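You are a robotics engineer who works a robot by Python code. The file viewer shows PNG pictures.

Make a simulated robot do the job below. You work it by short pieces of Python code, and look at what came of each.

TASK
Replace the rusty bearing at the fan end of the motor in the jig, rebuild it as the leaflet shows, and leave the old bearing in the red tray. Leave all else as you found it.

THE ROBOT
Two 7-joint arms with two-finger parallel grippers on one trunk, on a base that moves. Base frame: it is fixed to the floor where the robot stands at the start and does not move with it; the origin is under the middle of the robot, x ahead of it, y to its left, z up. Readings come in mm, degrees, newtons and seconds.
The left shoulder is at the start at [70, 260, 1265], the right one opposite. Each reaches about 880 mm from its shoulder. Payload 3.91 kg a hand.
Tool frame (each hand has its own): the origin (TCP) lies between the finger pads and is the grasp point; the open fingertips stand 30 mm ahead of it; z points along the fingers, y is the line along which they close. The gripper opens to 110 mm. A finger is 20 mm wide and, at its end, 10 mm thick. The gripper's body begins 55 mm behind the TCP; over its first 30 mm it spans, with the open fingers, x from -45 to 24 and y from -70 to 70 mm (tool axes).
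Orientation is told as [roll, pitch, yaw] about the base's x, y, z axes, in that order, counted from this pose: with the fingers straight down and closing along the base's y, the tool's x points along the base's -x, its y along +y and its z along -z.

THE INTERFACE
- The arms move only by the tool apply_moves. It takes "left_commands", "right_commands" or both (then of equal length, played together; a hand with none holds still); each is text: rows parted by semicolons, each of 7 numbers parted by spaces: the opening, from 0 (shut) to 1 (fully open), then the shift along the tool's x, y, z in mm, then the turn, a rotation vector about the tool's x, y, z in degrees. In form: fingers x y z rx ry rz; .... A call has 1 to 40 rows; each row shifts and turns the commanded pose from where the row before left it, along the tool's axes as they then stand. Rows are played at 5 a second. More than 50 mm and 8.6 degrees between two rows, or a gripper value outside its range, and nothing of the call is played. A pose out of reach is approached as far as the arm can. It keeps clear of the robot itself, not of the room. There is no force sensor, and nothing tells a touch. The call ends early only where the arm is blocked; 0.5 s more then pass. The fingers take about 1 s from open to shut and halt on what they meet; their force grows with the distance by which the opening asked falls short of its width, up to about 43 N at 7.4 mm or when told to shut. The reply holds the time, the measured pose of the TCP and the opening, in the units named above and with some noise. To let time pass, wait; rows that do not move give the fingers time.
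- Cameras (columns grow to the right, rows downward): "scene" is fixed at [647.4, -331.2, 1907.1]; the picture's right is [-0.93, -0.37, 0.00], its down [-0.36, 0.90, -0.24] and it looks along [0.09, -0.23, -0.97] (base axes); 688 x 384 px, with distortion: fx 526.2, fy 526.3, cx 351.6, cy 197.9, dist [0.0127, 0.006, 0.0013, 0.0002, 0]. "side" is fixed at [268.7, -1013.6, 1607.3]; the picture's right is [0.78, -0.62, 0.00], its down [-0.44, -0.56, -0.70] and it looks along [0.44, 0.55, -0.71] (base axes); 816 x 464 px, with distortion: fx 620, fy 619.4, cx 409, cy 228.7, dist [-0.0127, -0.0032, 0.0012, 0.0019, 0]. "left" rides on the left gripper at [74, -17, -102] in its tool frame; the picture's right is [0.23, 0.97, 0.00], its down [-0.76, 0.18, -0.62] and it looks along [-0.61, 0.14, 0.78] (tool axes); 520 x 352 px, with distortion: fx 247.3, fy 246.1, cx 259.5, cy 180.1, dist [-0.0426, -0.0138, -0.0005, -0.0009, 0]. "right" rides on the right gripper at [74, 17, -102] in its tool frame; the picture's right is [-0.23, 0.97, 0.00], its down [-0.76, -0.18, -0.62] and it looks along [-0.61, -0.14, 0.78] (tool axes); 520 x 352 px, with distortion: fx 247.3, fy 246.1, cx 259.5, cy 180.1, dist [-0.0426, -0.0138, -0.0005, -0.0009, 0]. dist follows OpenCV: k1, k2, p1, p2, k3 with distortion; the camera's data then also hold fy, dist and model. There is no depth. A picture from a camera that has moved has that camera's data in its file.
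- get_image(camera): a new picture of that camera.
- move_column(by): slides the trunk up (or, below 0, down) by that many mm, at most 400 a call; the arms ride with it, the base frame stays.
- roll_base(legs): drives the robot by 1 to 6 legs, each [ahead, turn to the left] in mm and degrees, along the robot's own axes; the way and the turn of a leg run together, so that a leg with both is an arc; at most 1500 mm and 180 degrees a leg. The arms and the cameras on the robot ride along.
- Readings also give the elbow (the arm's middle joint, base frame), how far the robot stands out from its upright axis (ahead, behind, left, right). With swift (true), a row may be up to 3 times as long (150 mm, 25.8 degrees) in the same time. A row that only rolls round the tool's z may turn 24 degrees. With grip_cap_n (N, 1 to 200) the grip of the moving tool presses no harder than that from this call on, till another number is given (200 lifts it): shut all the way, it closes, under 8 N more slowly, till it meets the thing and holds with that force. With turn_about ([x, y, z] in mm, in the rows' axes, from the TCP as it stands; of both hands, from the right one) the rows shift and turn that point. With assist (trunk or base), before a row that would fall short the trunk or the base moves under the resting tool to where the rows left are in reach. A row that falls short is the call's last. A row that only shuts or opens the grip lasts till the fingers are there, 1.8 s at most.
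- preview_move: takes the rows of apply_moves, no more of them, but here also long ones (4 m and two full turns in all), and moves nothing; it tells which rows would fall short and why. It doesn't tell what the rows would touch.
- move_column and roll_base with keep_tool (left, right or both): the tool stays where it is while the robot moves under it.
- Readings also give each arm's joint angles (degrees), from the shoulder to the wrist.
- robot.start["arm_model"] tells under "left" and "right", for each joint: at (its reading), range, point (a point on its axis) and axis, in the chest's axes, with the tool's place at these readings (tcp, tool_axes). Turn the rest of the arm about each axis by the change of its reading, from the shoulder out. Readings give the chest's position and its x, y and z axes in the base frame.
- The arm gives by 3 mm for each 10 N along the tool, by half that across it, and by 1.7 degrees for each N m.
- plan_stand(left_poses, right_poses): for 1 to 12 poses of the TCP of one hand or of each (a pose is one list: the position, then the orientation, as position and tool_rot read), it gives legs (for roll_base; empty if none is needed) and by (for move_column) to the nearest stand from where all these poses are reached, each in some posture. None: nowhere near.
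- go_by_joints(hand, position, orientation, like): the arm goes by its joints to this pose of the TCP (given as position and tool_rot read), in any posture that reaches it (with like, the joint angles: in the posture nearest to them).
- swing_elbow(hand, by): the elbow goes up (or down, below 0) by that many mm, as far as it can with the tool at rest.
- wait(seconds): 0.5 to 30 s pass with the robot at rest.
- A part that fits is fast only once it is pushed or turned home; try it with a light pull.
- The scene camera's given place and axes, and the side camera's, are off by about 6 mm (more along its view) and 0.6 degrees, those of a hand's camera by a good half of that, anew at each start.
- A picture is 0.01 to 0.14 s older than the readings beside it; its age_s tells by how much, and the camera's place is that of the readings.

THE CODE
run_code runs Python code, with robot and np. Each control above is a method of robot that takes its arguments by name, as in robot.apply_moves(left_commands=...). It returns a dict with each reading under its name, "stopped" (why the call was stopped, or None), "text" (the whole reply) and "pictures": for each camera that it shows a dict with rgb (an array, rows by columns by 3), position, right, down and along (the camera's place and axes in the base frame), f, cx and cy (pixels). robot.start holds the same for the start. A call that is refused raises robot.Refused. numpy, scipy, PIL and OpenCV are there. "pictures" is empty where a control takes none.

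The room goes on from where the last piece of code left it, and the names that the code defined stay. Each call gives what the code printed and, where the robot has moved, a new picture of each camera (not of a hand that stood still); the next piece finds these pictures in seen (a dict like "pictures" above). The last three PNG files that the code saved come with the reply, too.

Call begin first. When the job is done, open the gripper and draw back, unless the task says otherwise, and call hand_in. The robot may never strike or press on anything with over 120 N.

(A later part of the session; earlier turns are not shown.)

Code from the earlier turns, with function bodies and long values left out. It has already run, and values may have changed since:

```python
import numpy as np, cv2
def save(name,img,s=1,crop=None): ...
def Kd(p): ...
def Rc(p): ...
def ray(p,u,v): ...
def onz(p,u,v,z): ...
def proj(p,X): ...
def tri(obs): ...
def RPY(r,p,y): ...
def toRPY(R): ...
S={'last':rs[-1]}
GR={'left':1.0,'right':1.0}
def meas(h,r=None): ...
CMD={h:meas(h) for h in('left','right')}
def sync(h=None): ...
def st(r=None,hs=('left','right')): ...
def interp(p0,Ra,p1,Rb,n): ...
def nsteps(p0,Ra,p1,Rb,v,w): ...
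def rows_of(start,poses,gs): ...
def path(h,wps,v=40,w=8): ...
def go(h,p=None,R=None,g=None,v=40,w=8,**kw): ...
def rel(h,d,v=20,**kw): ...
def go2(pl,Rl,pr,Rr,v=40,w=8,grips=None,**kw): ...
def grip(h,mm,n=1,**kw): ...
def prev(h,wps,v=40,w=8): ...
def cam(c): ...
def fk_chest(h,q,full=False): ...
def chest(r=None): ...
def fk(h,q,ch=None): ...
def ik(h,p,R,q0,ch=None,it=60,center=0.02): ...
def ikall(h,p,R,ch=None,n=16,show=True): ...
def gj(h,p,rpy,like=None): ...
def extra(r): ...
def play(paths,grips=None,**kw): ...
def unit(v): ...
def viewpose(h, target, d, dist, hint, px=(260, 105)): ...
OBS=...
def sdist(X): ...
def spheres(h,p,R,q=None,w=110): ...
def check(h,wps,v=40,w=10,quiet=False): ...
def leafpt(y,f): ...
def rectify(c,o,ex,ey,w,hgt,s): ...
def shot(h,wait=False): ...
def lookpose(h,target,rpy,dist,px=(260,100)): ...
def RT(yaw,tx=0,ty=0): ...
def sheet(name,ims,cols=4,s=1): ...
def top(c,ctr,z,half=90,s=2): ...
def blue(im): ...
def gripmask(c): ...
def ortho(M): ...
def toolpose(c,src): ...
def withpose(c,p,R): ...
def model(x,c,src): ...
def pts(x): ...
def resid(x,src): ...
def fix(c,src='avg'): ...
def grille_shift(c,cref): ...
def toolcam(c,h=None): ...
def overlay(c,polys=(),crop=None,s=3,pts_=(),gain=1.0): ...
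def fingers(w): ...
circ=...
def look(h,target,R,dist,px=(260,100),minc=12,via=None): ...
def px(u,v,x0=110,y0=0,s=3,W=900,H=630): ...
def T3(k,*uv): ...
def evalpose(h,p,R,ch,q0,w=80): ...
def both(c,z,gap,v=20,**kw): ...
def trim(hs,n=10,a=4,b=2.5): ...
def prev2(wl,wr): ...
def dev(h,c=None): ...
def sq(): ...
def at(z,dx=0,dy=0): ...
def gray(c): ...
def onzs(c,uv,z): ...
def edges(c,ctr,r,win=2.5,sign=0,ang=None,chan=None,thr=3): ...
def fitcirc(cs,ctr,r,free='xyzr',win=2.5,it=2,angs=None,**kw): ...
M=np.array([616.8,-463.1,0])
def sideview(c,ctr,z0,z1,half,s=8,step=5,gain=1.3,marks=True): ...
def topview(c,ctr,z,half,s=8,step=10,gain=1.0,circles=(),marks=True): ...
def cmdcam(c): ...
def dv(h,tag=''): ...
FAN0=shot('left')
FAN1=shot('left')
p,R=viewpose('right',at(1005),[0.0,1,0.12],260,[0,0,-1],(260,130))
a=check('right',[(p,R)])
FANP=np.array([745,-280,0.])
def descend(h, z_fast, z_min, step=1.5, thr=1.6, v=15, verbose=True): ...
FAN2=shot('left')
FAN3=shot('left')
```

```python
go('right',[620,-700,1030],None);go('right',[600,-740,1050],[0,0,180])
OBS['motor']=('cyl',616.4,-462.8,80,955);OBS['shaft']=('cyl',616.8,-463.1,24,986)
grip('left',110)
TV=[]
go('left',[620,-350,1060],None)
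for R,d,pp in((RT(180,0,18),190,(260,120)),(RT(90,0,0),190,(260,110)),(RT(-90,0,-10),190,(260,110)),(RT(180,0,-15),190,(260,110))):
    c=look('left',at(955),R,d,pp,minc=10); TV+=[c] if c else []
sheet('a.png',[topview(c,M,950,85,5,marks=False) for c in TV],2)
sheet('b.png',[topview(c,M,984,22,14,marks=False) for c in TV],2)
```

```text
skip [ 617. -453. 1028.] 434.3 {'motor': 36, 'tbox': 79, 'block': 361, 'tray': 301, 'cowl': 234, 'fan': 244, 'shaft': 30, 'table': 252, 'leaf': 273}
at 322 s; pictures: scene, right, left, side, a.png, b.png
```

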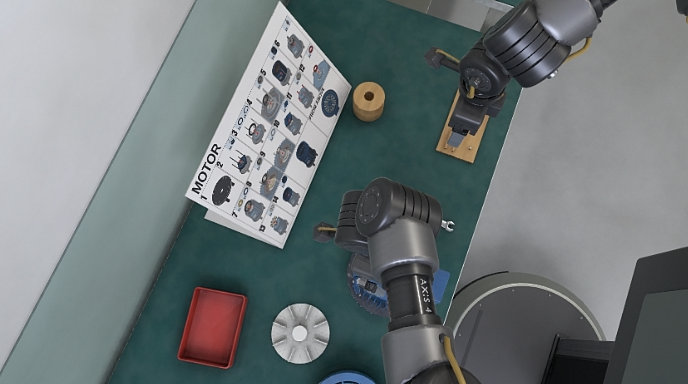

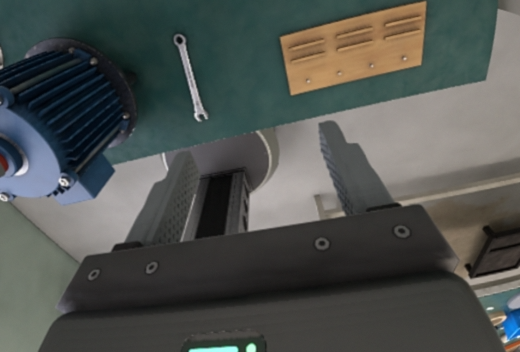

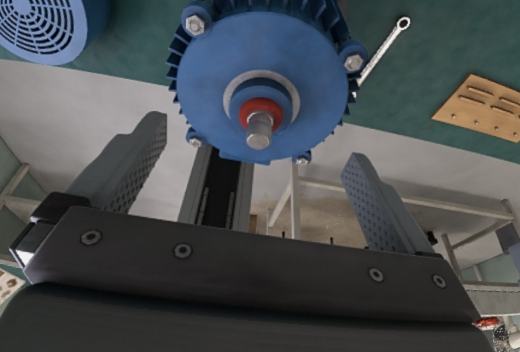

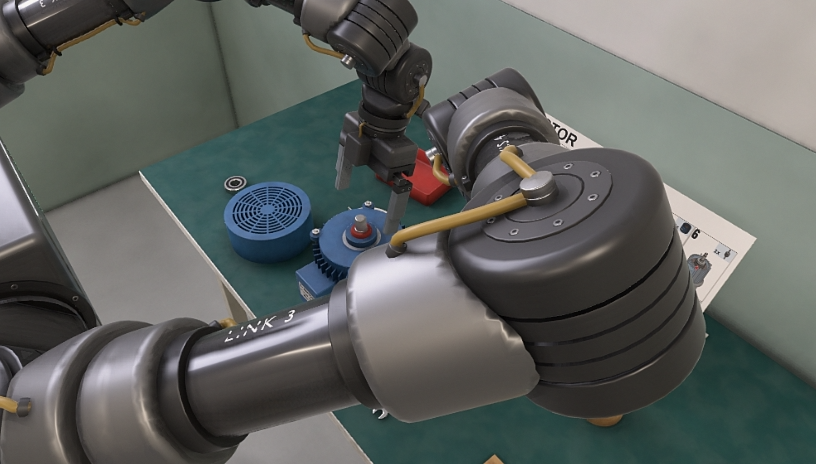

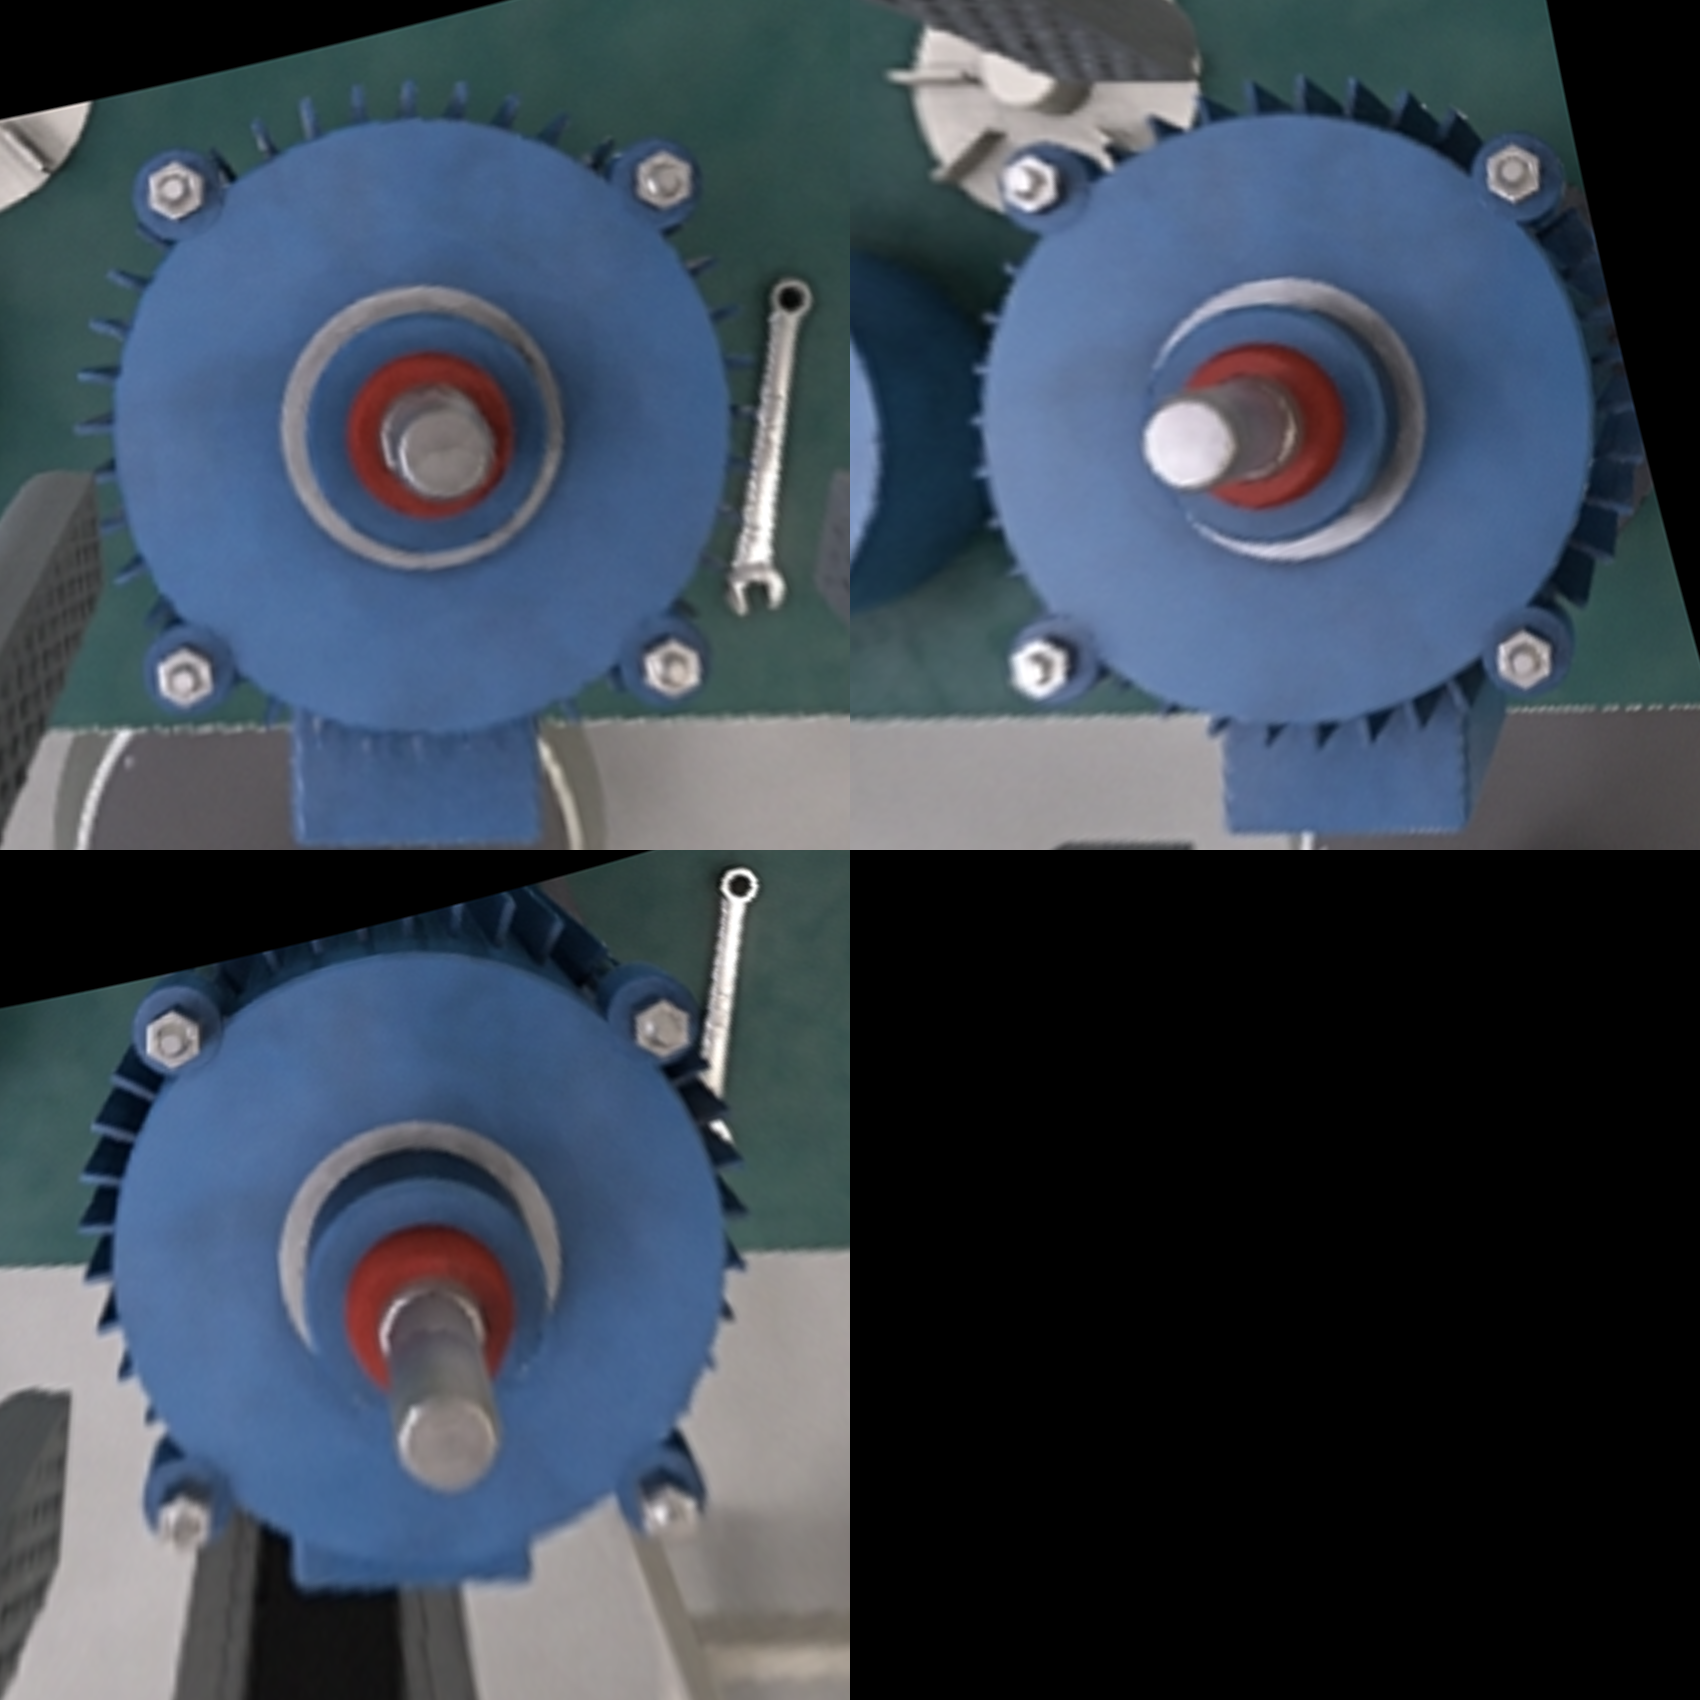

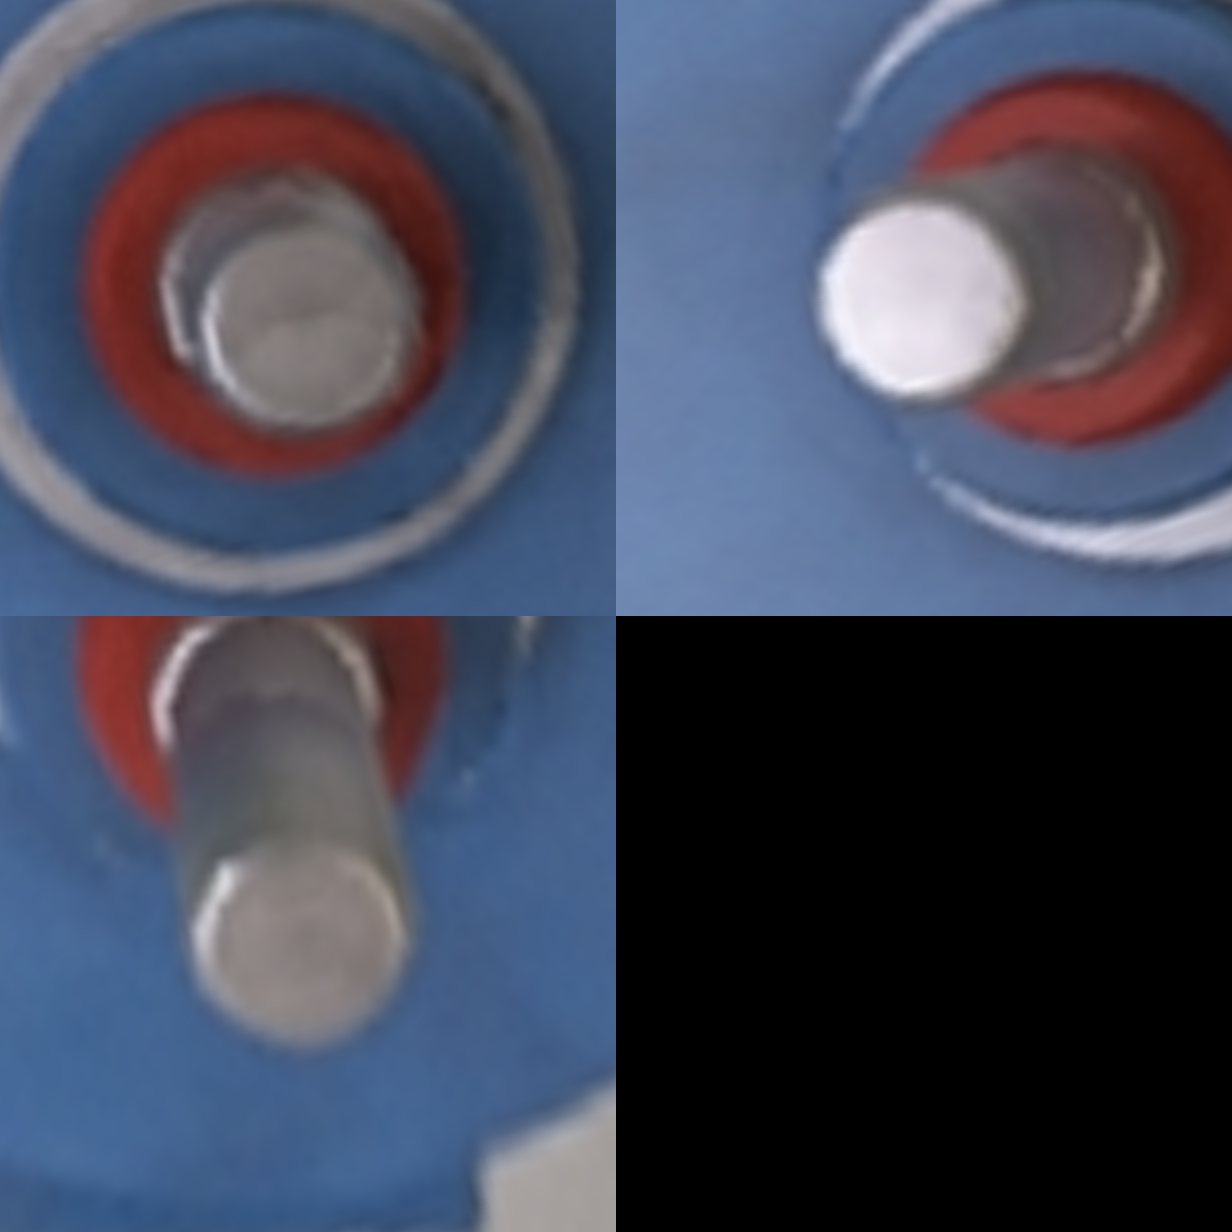

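```python
red=lambda f:f[...,0]-f[...,2]
print('silver ring',fitcirc(TV,at(945),29,sign=-1,chan=red))
print('seal base',fitcirc(TV[:2],at(957),16,sign=-1,chan=red,angs=[np.arange(0,360,6),np.r_[-180:1:5]]))
print('shield',fitcirc(TV,at(945),63,sign=-1,chan=lambda f:f[...,2]))
def tv(c,u,v,ctr,z,half,s): 
    X=np.array([ctr[0]+half-(v%(2*half*s))/s,ctr[1]+half-(u%(2*half*s))/s,z]);return (c,*proj(c,X)[0])
for q in (((175,190),(1029,182),(172,1041)),((665,180),(1513,172),(661,1028)),((184,679),(1039,668),(185,1524)),((673,668),(1524,661),(668,1513))):
    print(tri([tv(c,*a,M,950,85,5) for c,a in zip(TV,q)]))
print('shaft top',tri([tv(c,*a,M,984,22,14) for c,a in zip(TV,((307,328),(919,298),(300,937)))]))
```

```text
silver ring (array([ 615.92, -462.81,  945.13,   29.  ]), 0.14, 133)
seal base (array([ 615.66, -463.36,  957.08,   16.02]), 0.06, 74)
shield (array([ 616.09, -462.81,  943.99,   63.55]), 0.24, 138)
(array([ 664.3, -413.2,  950.2]), [0.6, 1.3, 0.8])
(array([ 666.5, -510.6,  950.4]), [0.8, 0.9, 0.5])
(array([ 566.8, -415. ,  949.5]), [0.9, 1.1, 0.2])
(array([ 568.5, -512.6,  949.1]), [0.7, 0.8, 0.5])
shaft top (array([ 616.4, -462.8,  984.5]), [1.0, 1.1, 0.3])
at 322 s; pictures: none, as the robot has not moved
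```

```python
M=np.array([616.5,-462.9,0])
go('left',[620,-280,1060],[0,0,-120])
def watch(h,target,d,dist=240,hint=(0,0,-1),pp=(260,130),minc=12):
    p,R=viewpose(h,target,d,dist,hint,pp); a=check(h,[(p,R)],quiet=True)
    if a[0]<2 and min(a[2].values())>minc: go(h,p,R); return True
    print('watch skipped',a); return False
watch('left',at(960),[0,-1,-0.05],255)
go('right',at(1040),[0,0,90],g=42/110)
go('right',at(1000),None,v=15)
c=shot('right',True)
print(fitcirc(cmdcam(c),at(945.1),29,'xy',sign=-1,chan=red,angs=[np.r_[-150:-29:4]]),fitcirc(cmdcam(c),at(957),16,'xy',sign=-1,chan=red,angs=[np.r_[-170:-9:4]]),dev('right',c))
save('a.png',overlay(cmdcam(c),[(circ(at(957),16),(255,255,0)),(circ(at(945.1),29),(255,255,0))],(170,60,350,200),6))
save('b.png',sideview(fix(shot('left')),M,935,1000,45,12,gain=1.4))
```

```text
(array([ 617.26, -463.07,  945.1 ,   29.  ]), 0.09, 31) (array([ 617.42, -463.04,  957.  ,   16.  ]), 0.08, 41) (array([-1.14685721,  0.80041615, -0.94289626]), array([-0.1509924 , -0.22272585, -0.11542523]))
at 331 s; pictures: scene, right, left, side, a.png, b.png
```

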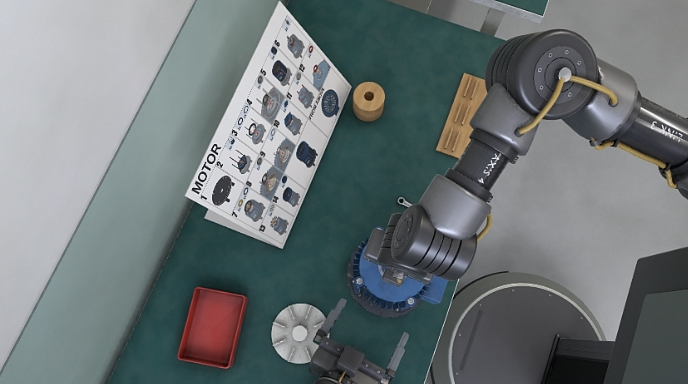

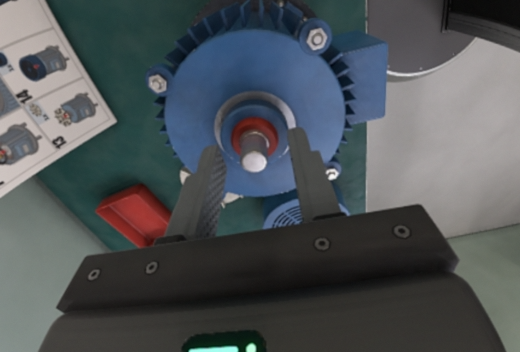

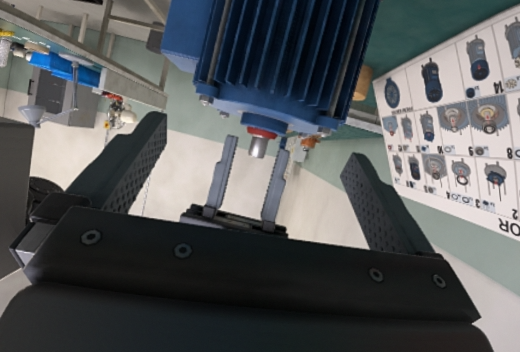

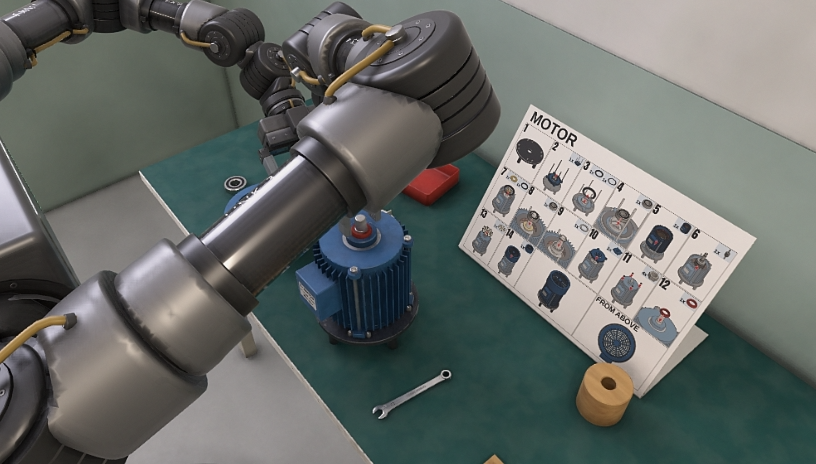

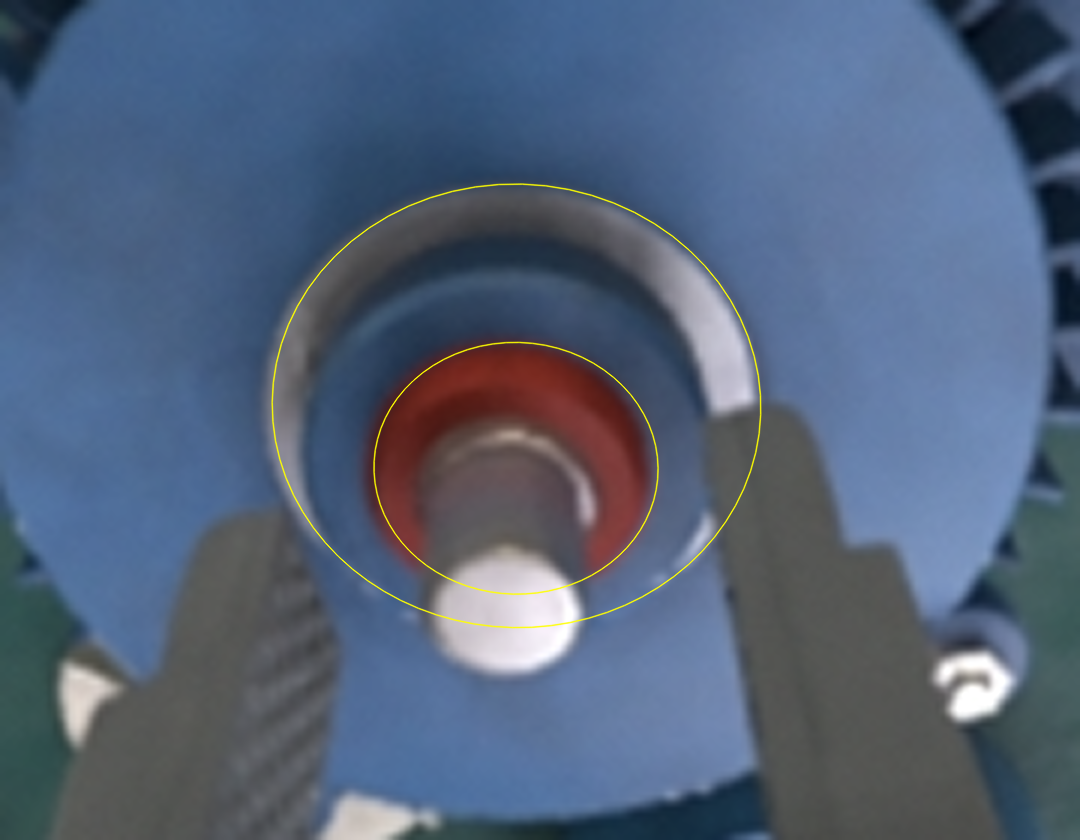

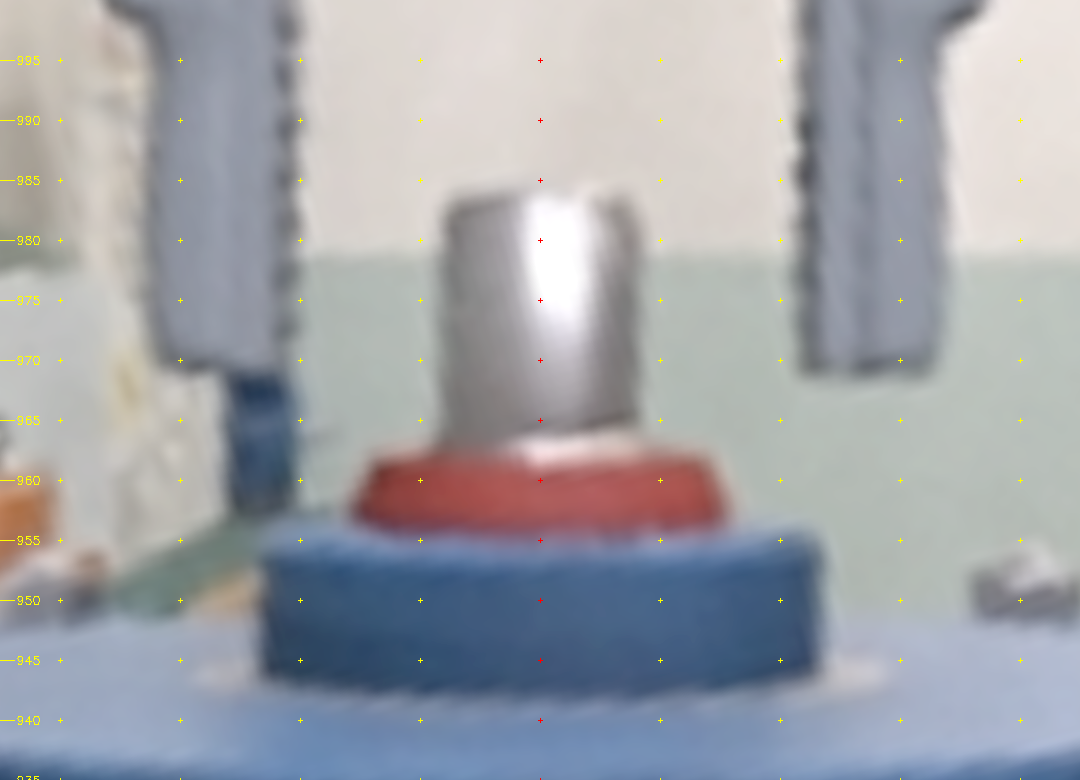

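```python
MR=np.array([617.3,-463.05,0])
grip('right',37);go('right',MR+[0,0,995],None)
zc,hit=descend('right',990,982,step=1.0,thr=1.2);print(zc,hit)
ZBOSS=zc
go('right',MR+[0,0,zc+0.7],None,v=2);dv('right');grip('right',0,2);dv('right','grip');SEAL0=shot('right')
ims=[sideview(fix(shot('left')),M,945,1000,35,10,gain=1.4)]
for dz in(2,4,6,9):
    go('right',MR+[0,0,zc+0.7+dz],None,v=2);e=dv('right')
ims.append(sideview(fix(shot('left')),M,945,1000,35,10,gain=1.4));sheet('a.png',ims,2)
```

```text
descend e0 -0.4 [(989.0, -0.4), (988.0, -0.0), (987.0, -0.4), (986.0, 0.6), (985.0, 1.6)]
986.561675721611 True
 cmd [ 617.3 -463.   987.3] dev [ 0.4  0.6 -0.7] [-0.1 -0.1 -0.1] w 36.8
grip cmd [ 617.3 -463.   987.3] dev [ 0.3  1.2 -0.4] [-0.1 -0.  -0. ] w 29.4
 cmd [ 617.3 -463.   989.3] dev [-0.2  0.3 -2.4] [-0.  0.  0.] w 29.4
 cmd [ 617.3 -463.   991.3] dev [ 0.6 -0.4 -0.7] [-0.1 -0.  -0. ] w 29.4
 cmd [ 617.3 -463.   993.3] dev [-0.8  1.2 -1.2] [-0. -0. -0.] w 29.4
 cmd [ 617.3 -463.   996.3] dev [ 0.   0.  -0.6] [-0.  -0.1 -0. ] w 29.4
at 338 s; pictures: scene, right, side, a.png
```

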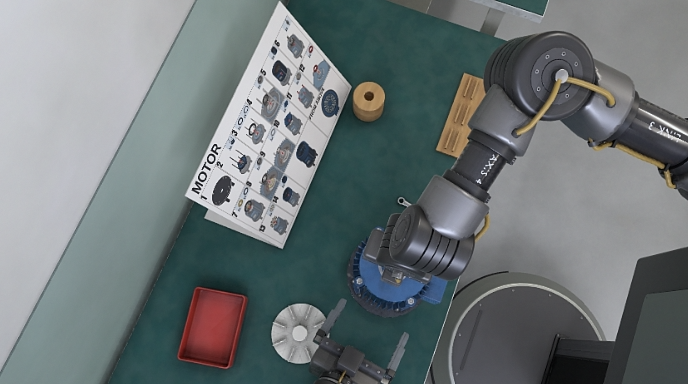

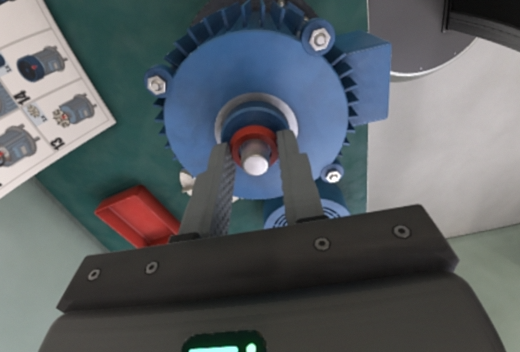

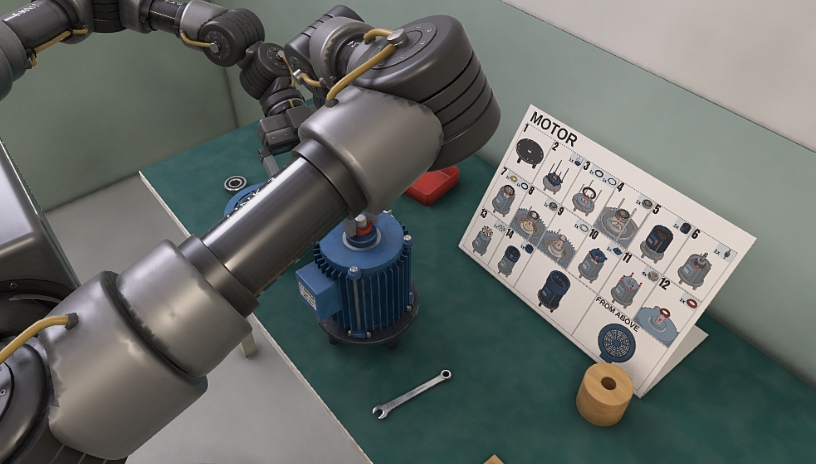

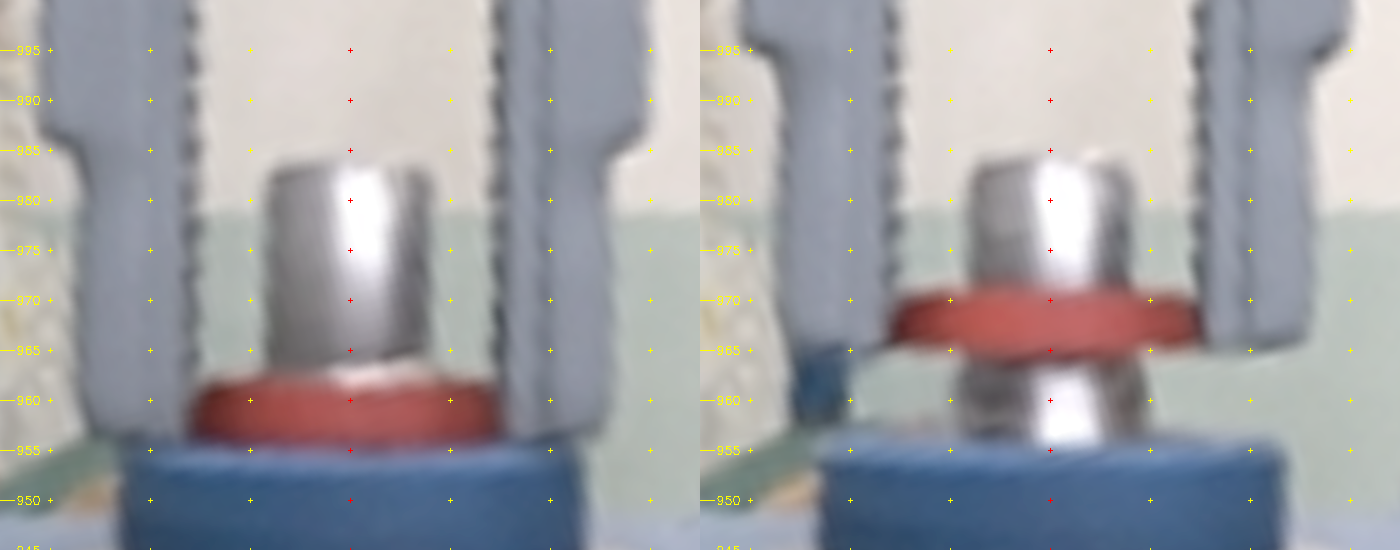

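```python
go('right',MR+[0,0,1025],None,v=5);go('right',MR+[0,0,1050],None,v=15)
SEALP=np.array([591.7,-884.1,0])
check('right',[([600,-750,1050],None),(SEALP+[0,0,900],None),(SEALP+[0,0,782],None)])
play({'right':path('right',[([600,-750,1050],None),(SEALP+[0,0,900],None),(SEALP+[0,0,800],None)],v=30)})
c=shot('right',True);dv('right')
save('a.png',topview(cmdcam(c),SEALP,751.5,60,7))
```

```text
right end [ 592. -884.  782.] [ 0.  0. 90.] ikerr 0.0 margin 10 q [  77.   57. -105.   92.  -65.   -8.   35.] {'motor': 63, 'tbox': 115, 'block': 112, 'tray': 377, 'cowl': 321, 'fan': 313, 'shaft': 34, 'table': 11, 'leaf': 215}
 cmd [ 591.7 -884.1  800. ] dev [ 0.9 -0.9  0.5] [-0.   0.  -0.1] w 29.4
at 346 s; pictures: scene, right, side, a.png
```

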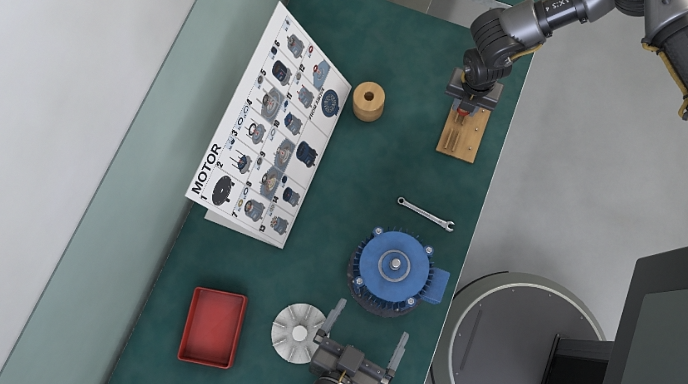

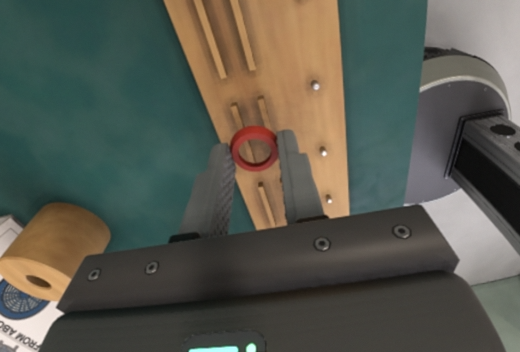

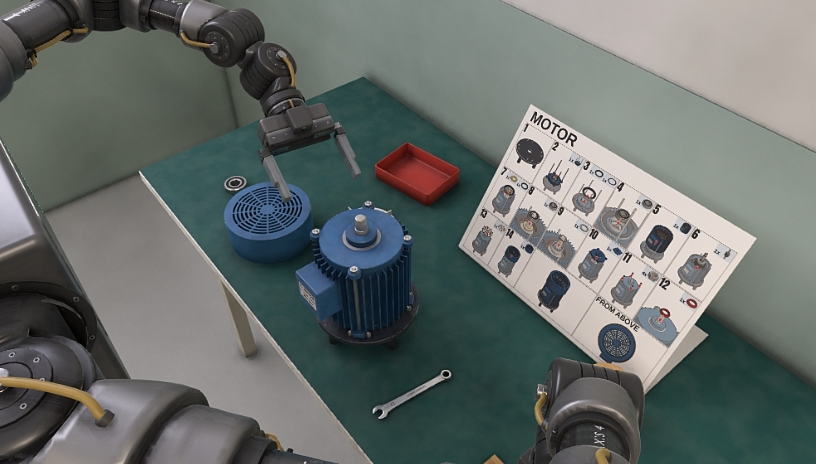

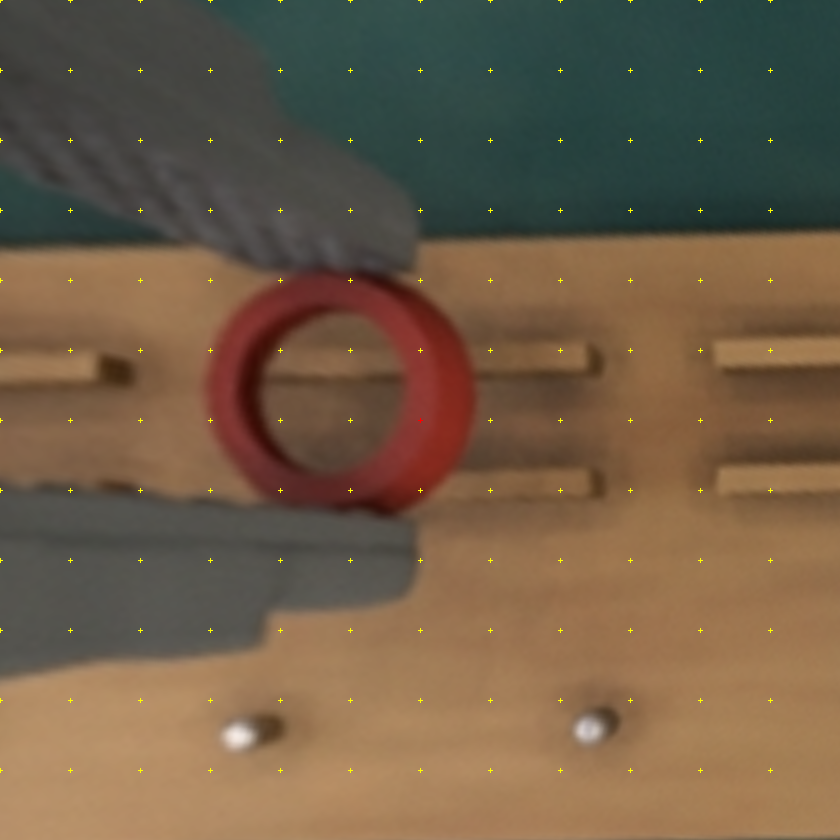

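```python
def touch(h,z_fast,z_min,step=1.0,v=12,need=1.5,verbose=True):
    # like descend, but contact is told by the reading no longer following the command
    p=CMD[h][0].copy();p[2]=z_fast;go(h,p,None,v=v);zs=[];log=[]
    def zread(): return toolpose(shot(h),'avg')[0][2]
    zs.append(zread());cs=[p[2]]
    while p[2]>z_min+1e-6:
        p=p.copy();p[2]=max(z_min,p[2]-step);go(h,p,None,v=2);zs.append(zread());cs.append(p[2])
        k=int(np.ceil(need/step))
        if len(zs)>k and np.ptp(zs[-k-1:])<0.3 and zs[-1]-cs[-1]>0.3: break
    hit=len(zs)>k and np.ptp(zs[-k-1:])<0.3
    if verbose: print('touch',[(round(float(a),1),round(float(b),1)) for a,b in zip(cs,zs)],hit)
    # command height at first contact
    j=len(zs)-1
    while j>0 and abs(zs[j-1]-zs[-1])<0.3: j-=1
    return (cs[j]+step/2 if hit else cs[-1]),hit
zc,hit=touch('right',785,777);print(zc,hit)
SEALZ=zc;go('right',SEALP+[0,0,zc],None,v=2);grip('right',42,3);go('right',SEALP+[0,0,800],None,v=6)
c=shot('right');save('a.png',topview(cmdcam(c),SEALP,751.5,40,9,circles=(16,)))
go('right',SEALP+[0,0,860],None)
```

```text
touch [(785.0, 785.1), (784.0, 783.3), (783.0, 783.2), (782.0, 783.2)] True
784.5 True
at 352 s; pictures: scene, right, side, a.png
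```

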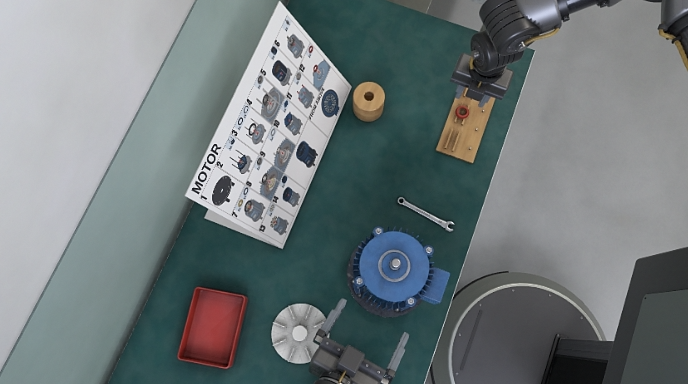

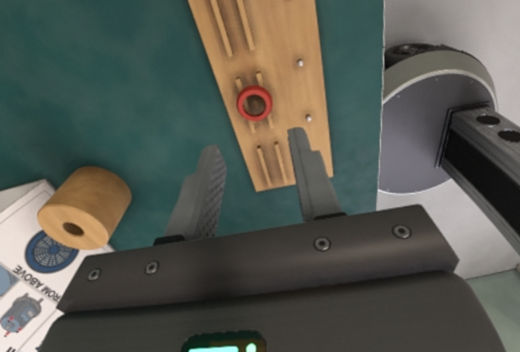

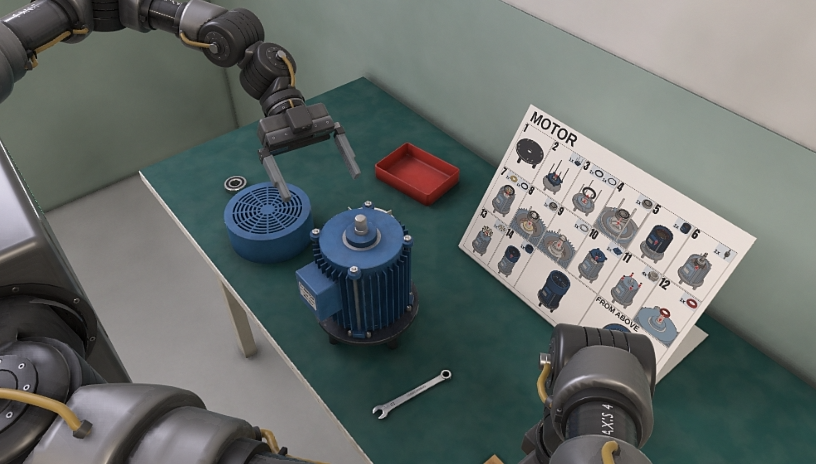

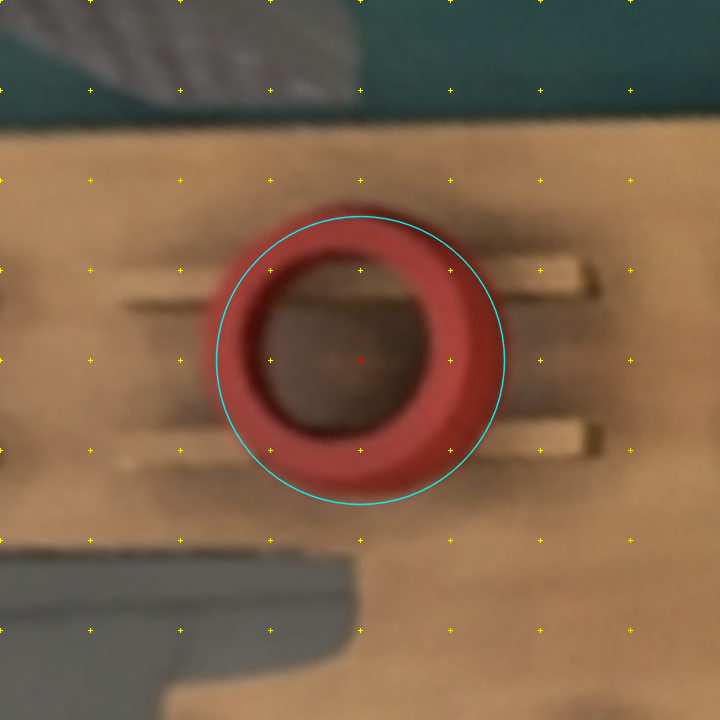

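```python
OBS['board']=('cyl',575,-850,75,758)
go('right',[600,-800,900],None,g=1.0)
SP=np.array([586,-629,743.])
for d,dist in(([0,1,-0.45],190),([0,1,-0.3],200),([0,1,-0.6],180)):
    p,R=viewpose('right',SP,d,dist,(0,0,-1),(260,90));check('right',[(p,R)])
    p,R=viewpose('right',SP,d,dist,(0,0,1),(260,90));check('right',[(p,R)])
```

```text
right end [ 595. -676.  807.] [  4. -48.  90.] ikerr 0.0 margin 18 q [ 62.  52. -88.  92. -45.  24.  36.] {'motor': 108, 'tbox': 149, 'block': 114, 'tray': 376, 'cowl': 394, 'fan': 315, 'shaft': 163, 'board': 32, 'table': 40, 'leaf': 184}
right end [ 577. -708.  736.] [  4.  84. -90.] ikerr 0.0 margin 15 q [  42.   47. -100.   63.   17.   66. -129.] {'motor': 134, 'tbox': 163, 'block': 117, 'tray': 412, 'cowl': 412, 'fan': 351, 'shaft': 189, 'board': -56, 'table': -40, 'leaf': 165}
right end [ 595. -694.  803.] [  4. -55.  90.] ikerr 0.0 margin 17 q [ 58.  53. -86.  86. -43.  34.  30.] {'motor': 123, 'tbox': 165, 'block': 102, 'tray': 388, 'cowl': 409, 'fan': 330, 'shaft': 178, 'board': 10, 'table': 29, 'leaf': 184}
right end [ 577. -716.  729.] [-176.   89.   90.] ikerr 0.0 margin 15 q [  35.   40.  -92.   49.   31.   79. -116.] {'motor': 141, 'tbox': 171, 'block': 117, 'tray': 419, 'cowl': 420, 'fan': 359, 'shaft': 197, 'board': -83, 'table': -69, 'leaf': 156}
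right end [ 595. -660.  807.] [  4. -41.  90.] ikerr 0.0 margin 17 q [ 65.  50. -90.  95. -48.  16.  41.] {'motor': 94, 'tbox': 134, 'block': 115, 'tray': 364, 'cowl': 380, 'fan': 301, 'shaft': 149, 'board': 48, 'table': 38, 'leaf': 183}
right end [ 577. -700.  740.] [  4.  77. -90.] ikerr 0.0 margin 15 q [  47.   50. -101.   72.    4.   56. -138.] {'motor': 127, 'tbox': 155, 'block': 118, 'tray': 406, 'cowl': 405, 'fan': 343, 'shaft': 183, 'board': -38, 'table': -27, 'leaf': 171}
at 353 s; pictures: scene, right, side
```

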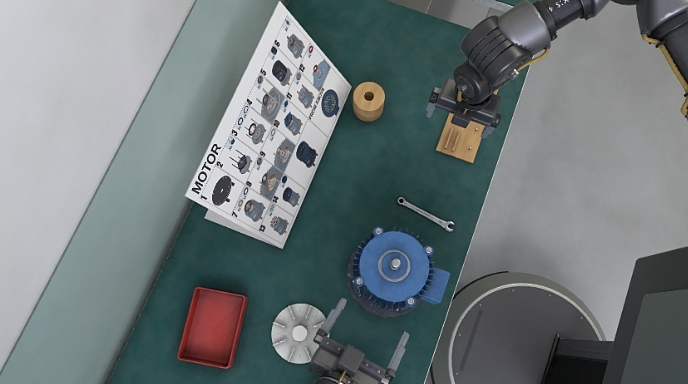

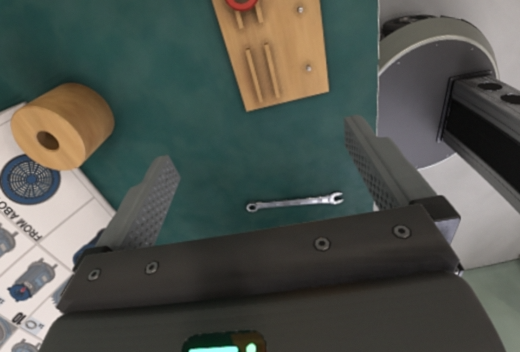

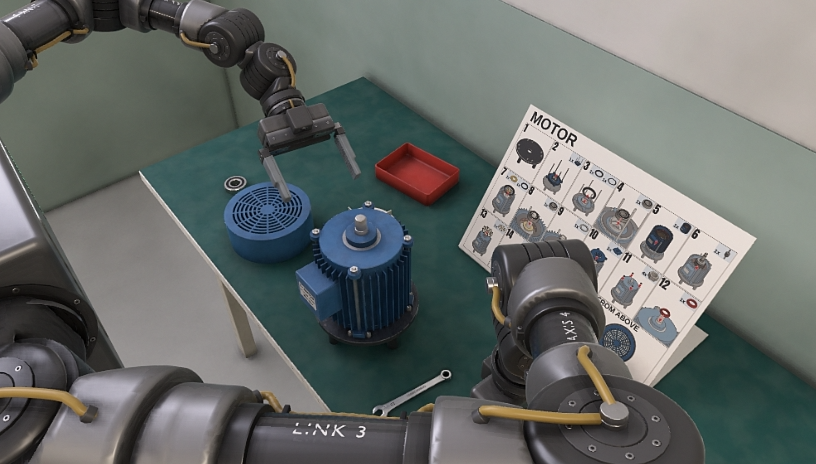

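```python
watch('right',SP+[10,0,0],[0,1,-0.45],180,pp=(260,90))
cS=fix(shot('right',True))
go('right',[590,-680,860],None)
check('right',[([590,-680,860],[0,0,175]),([585,-629.3,800],None),([585,-629.3,770],None)])
GR['right']=30/110
check('right',[([590,-680,860],[0,0,175]),([585,-629.3,800],None),([585,-629.3,770],None)])
play({'right':path('right',[([590,-680,860],[0,0,175]),([585,-629.3,800],None)])})
cS2=fix(shot('right',True))
save('a.png',overlay(cS,[],(140,50,400,140),6,gain=1.2)[::-1,::-1])
save('b.png',overlay(cS2,[],(190,0,330,190),5,gain=1.2))
```

```text
right end [ 585. -629.  770.] [  0.   0. 175.] ikerr 0.0 margin 16 q [  80.   25. -112.  101.  -66.  -14.  -11.] {'motor': 14, 'tbox': 56, 'block': 131, 'tray': 348, 'cowl': 299, 'fan': 254, 'shaft': 70, 'board': 68, 'table': -1, 'leaf': 200}
right end [ 585. -629.  770.] [  0.   0. 175.] ikerr 0.0 margin 16 q [  80.   25. -112.  101.  -66.  -14.  -11.] {'motor': 14, 'tbox': 56, 'block': 131, 'tray': 348, 'cowl': 299, 'fan': 259, 'shaft': 70, 'board': 94, 'table': -1, 'leaf': 200}
at 360 s; pictures: scene, right, side, a.png, b.png
```

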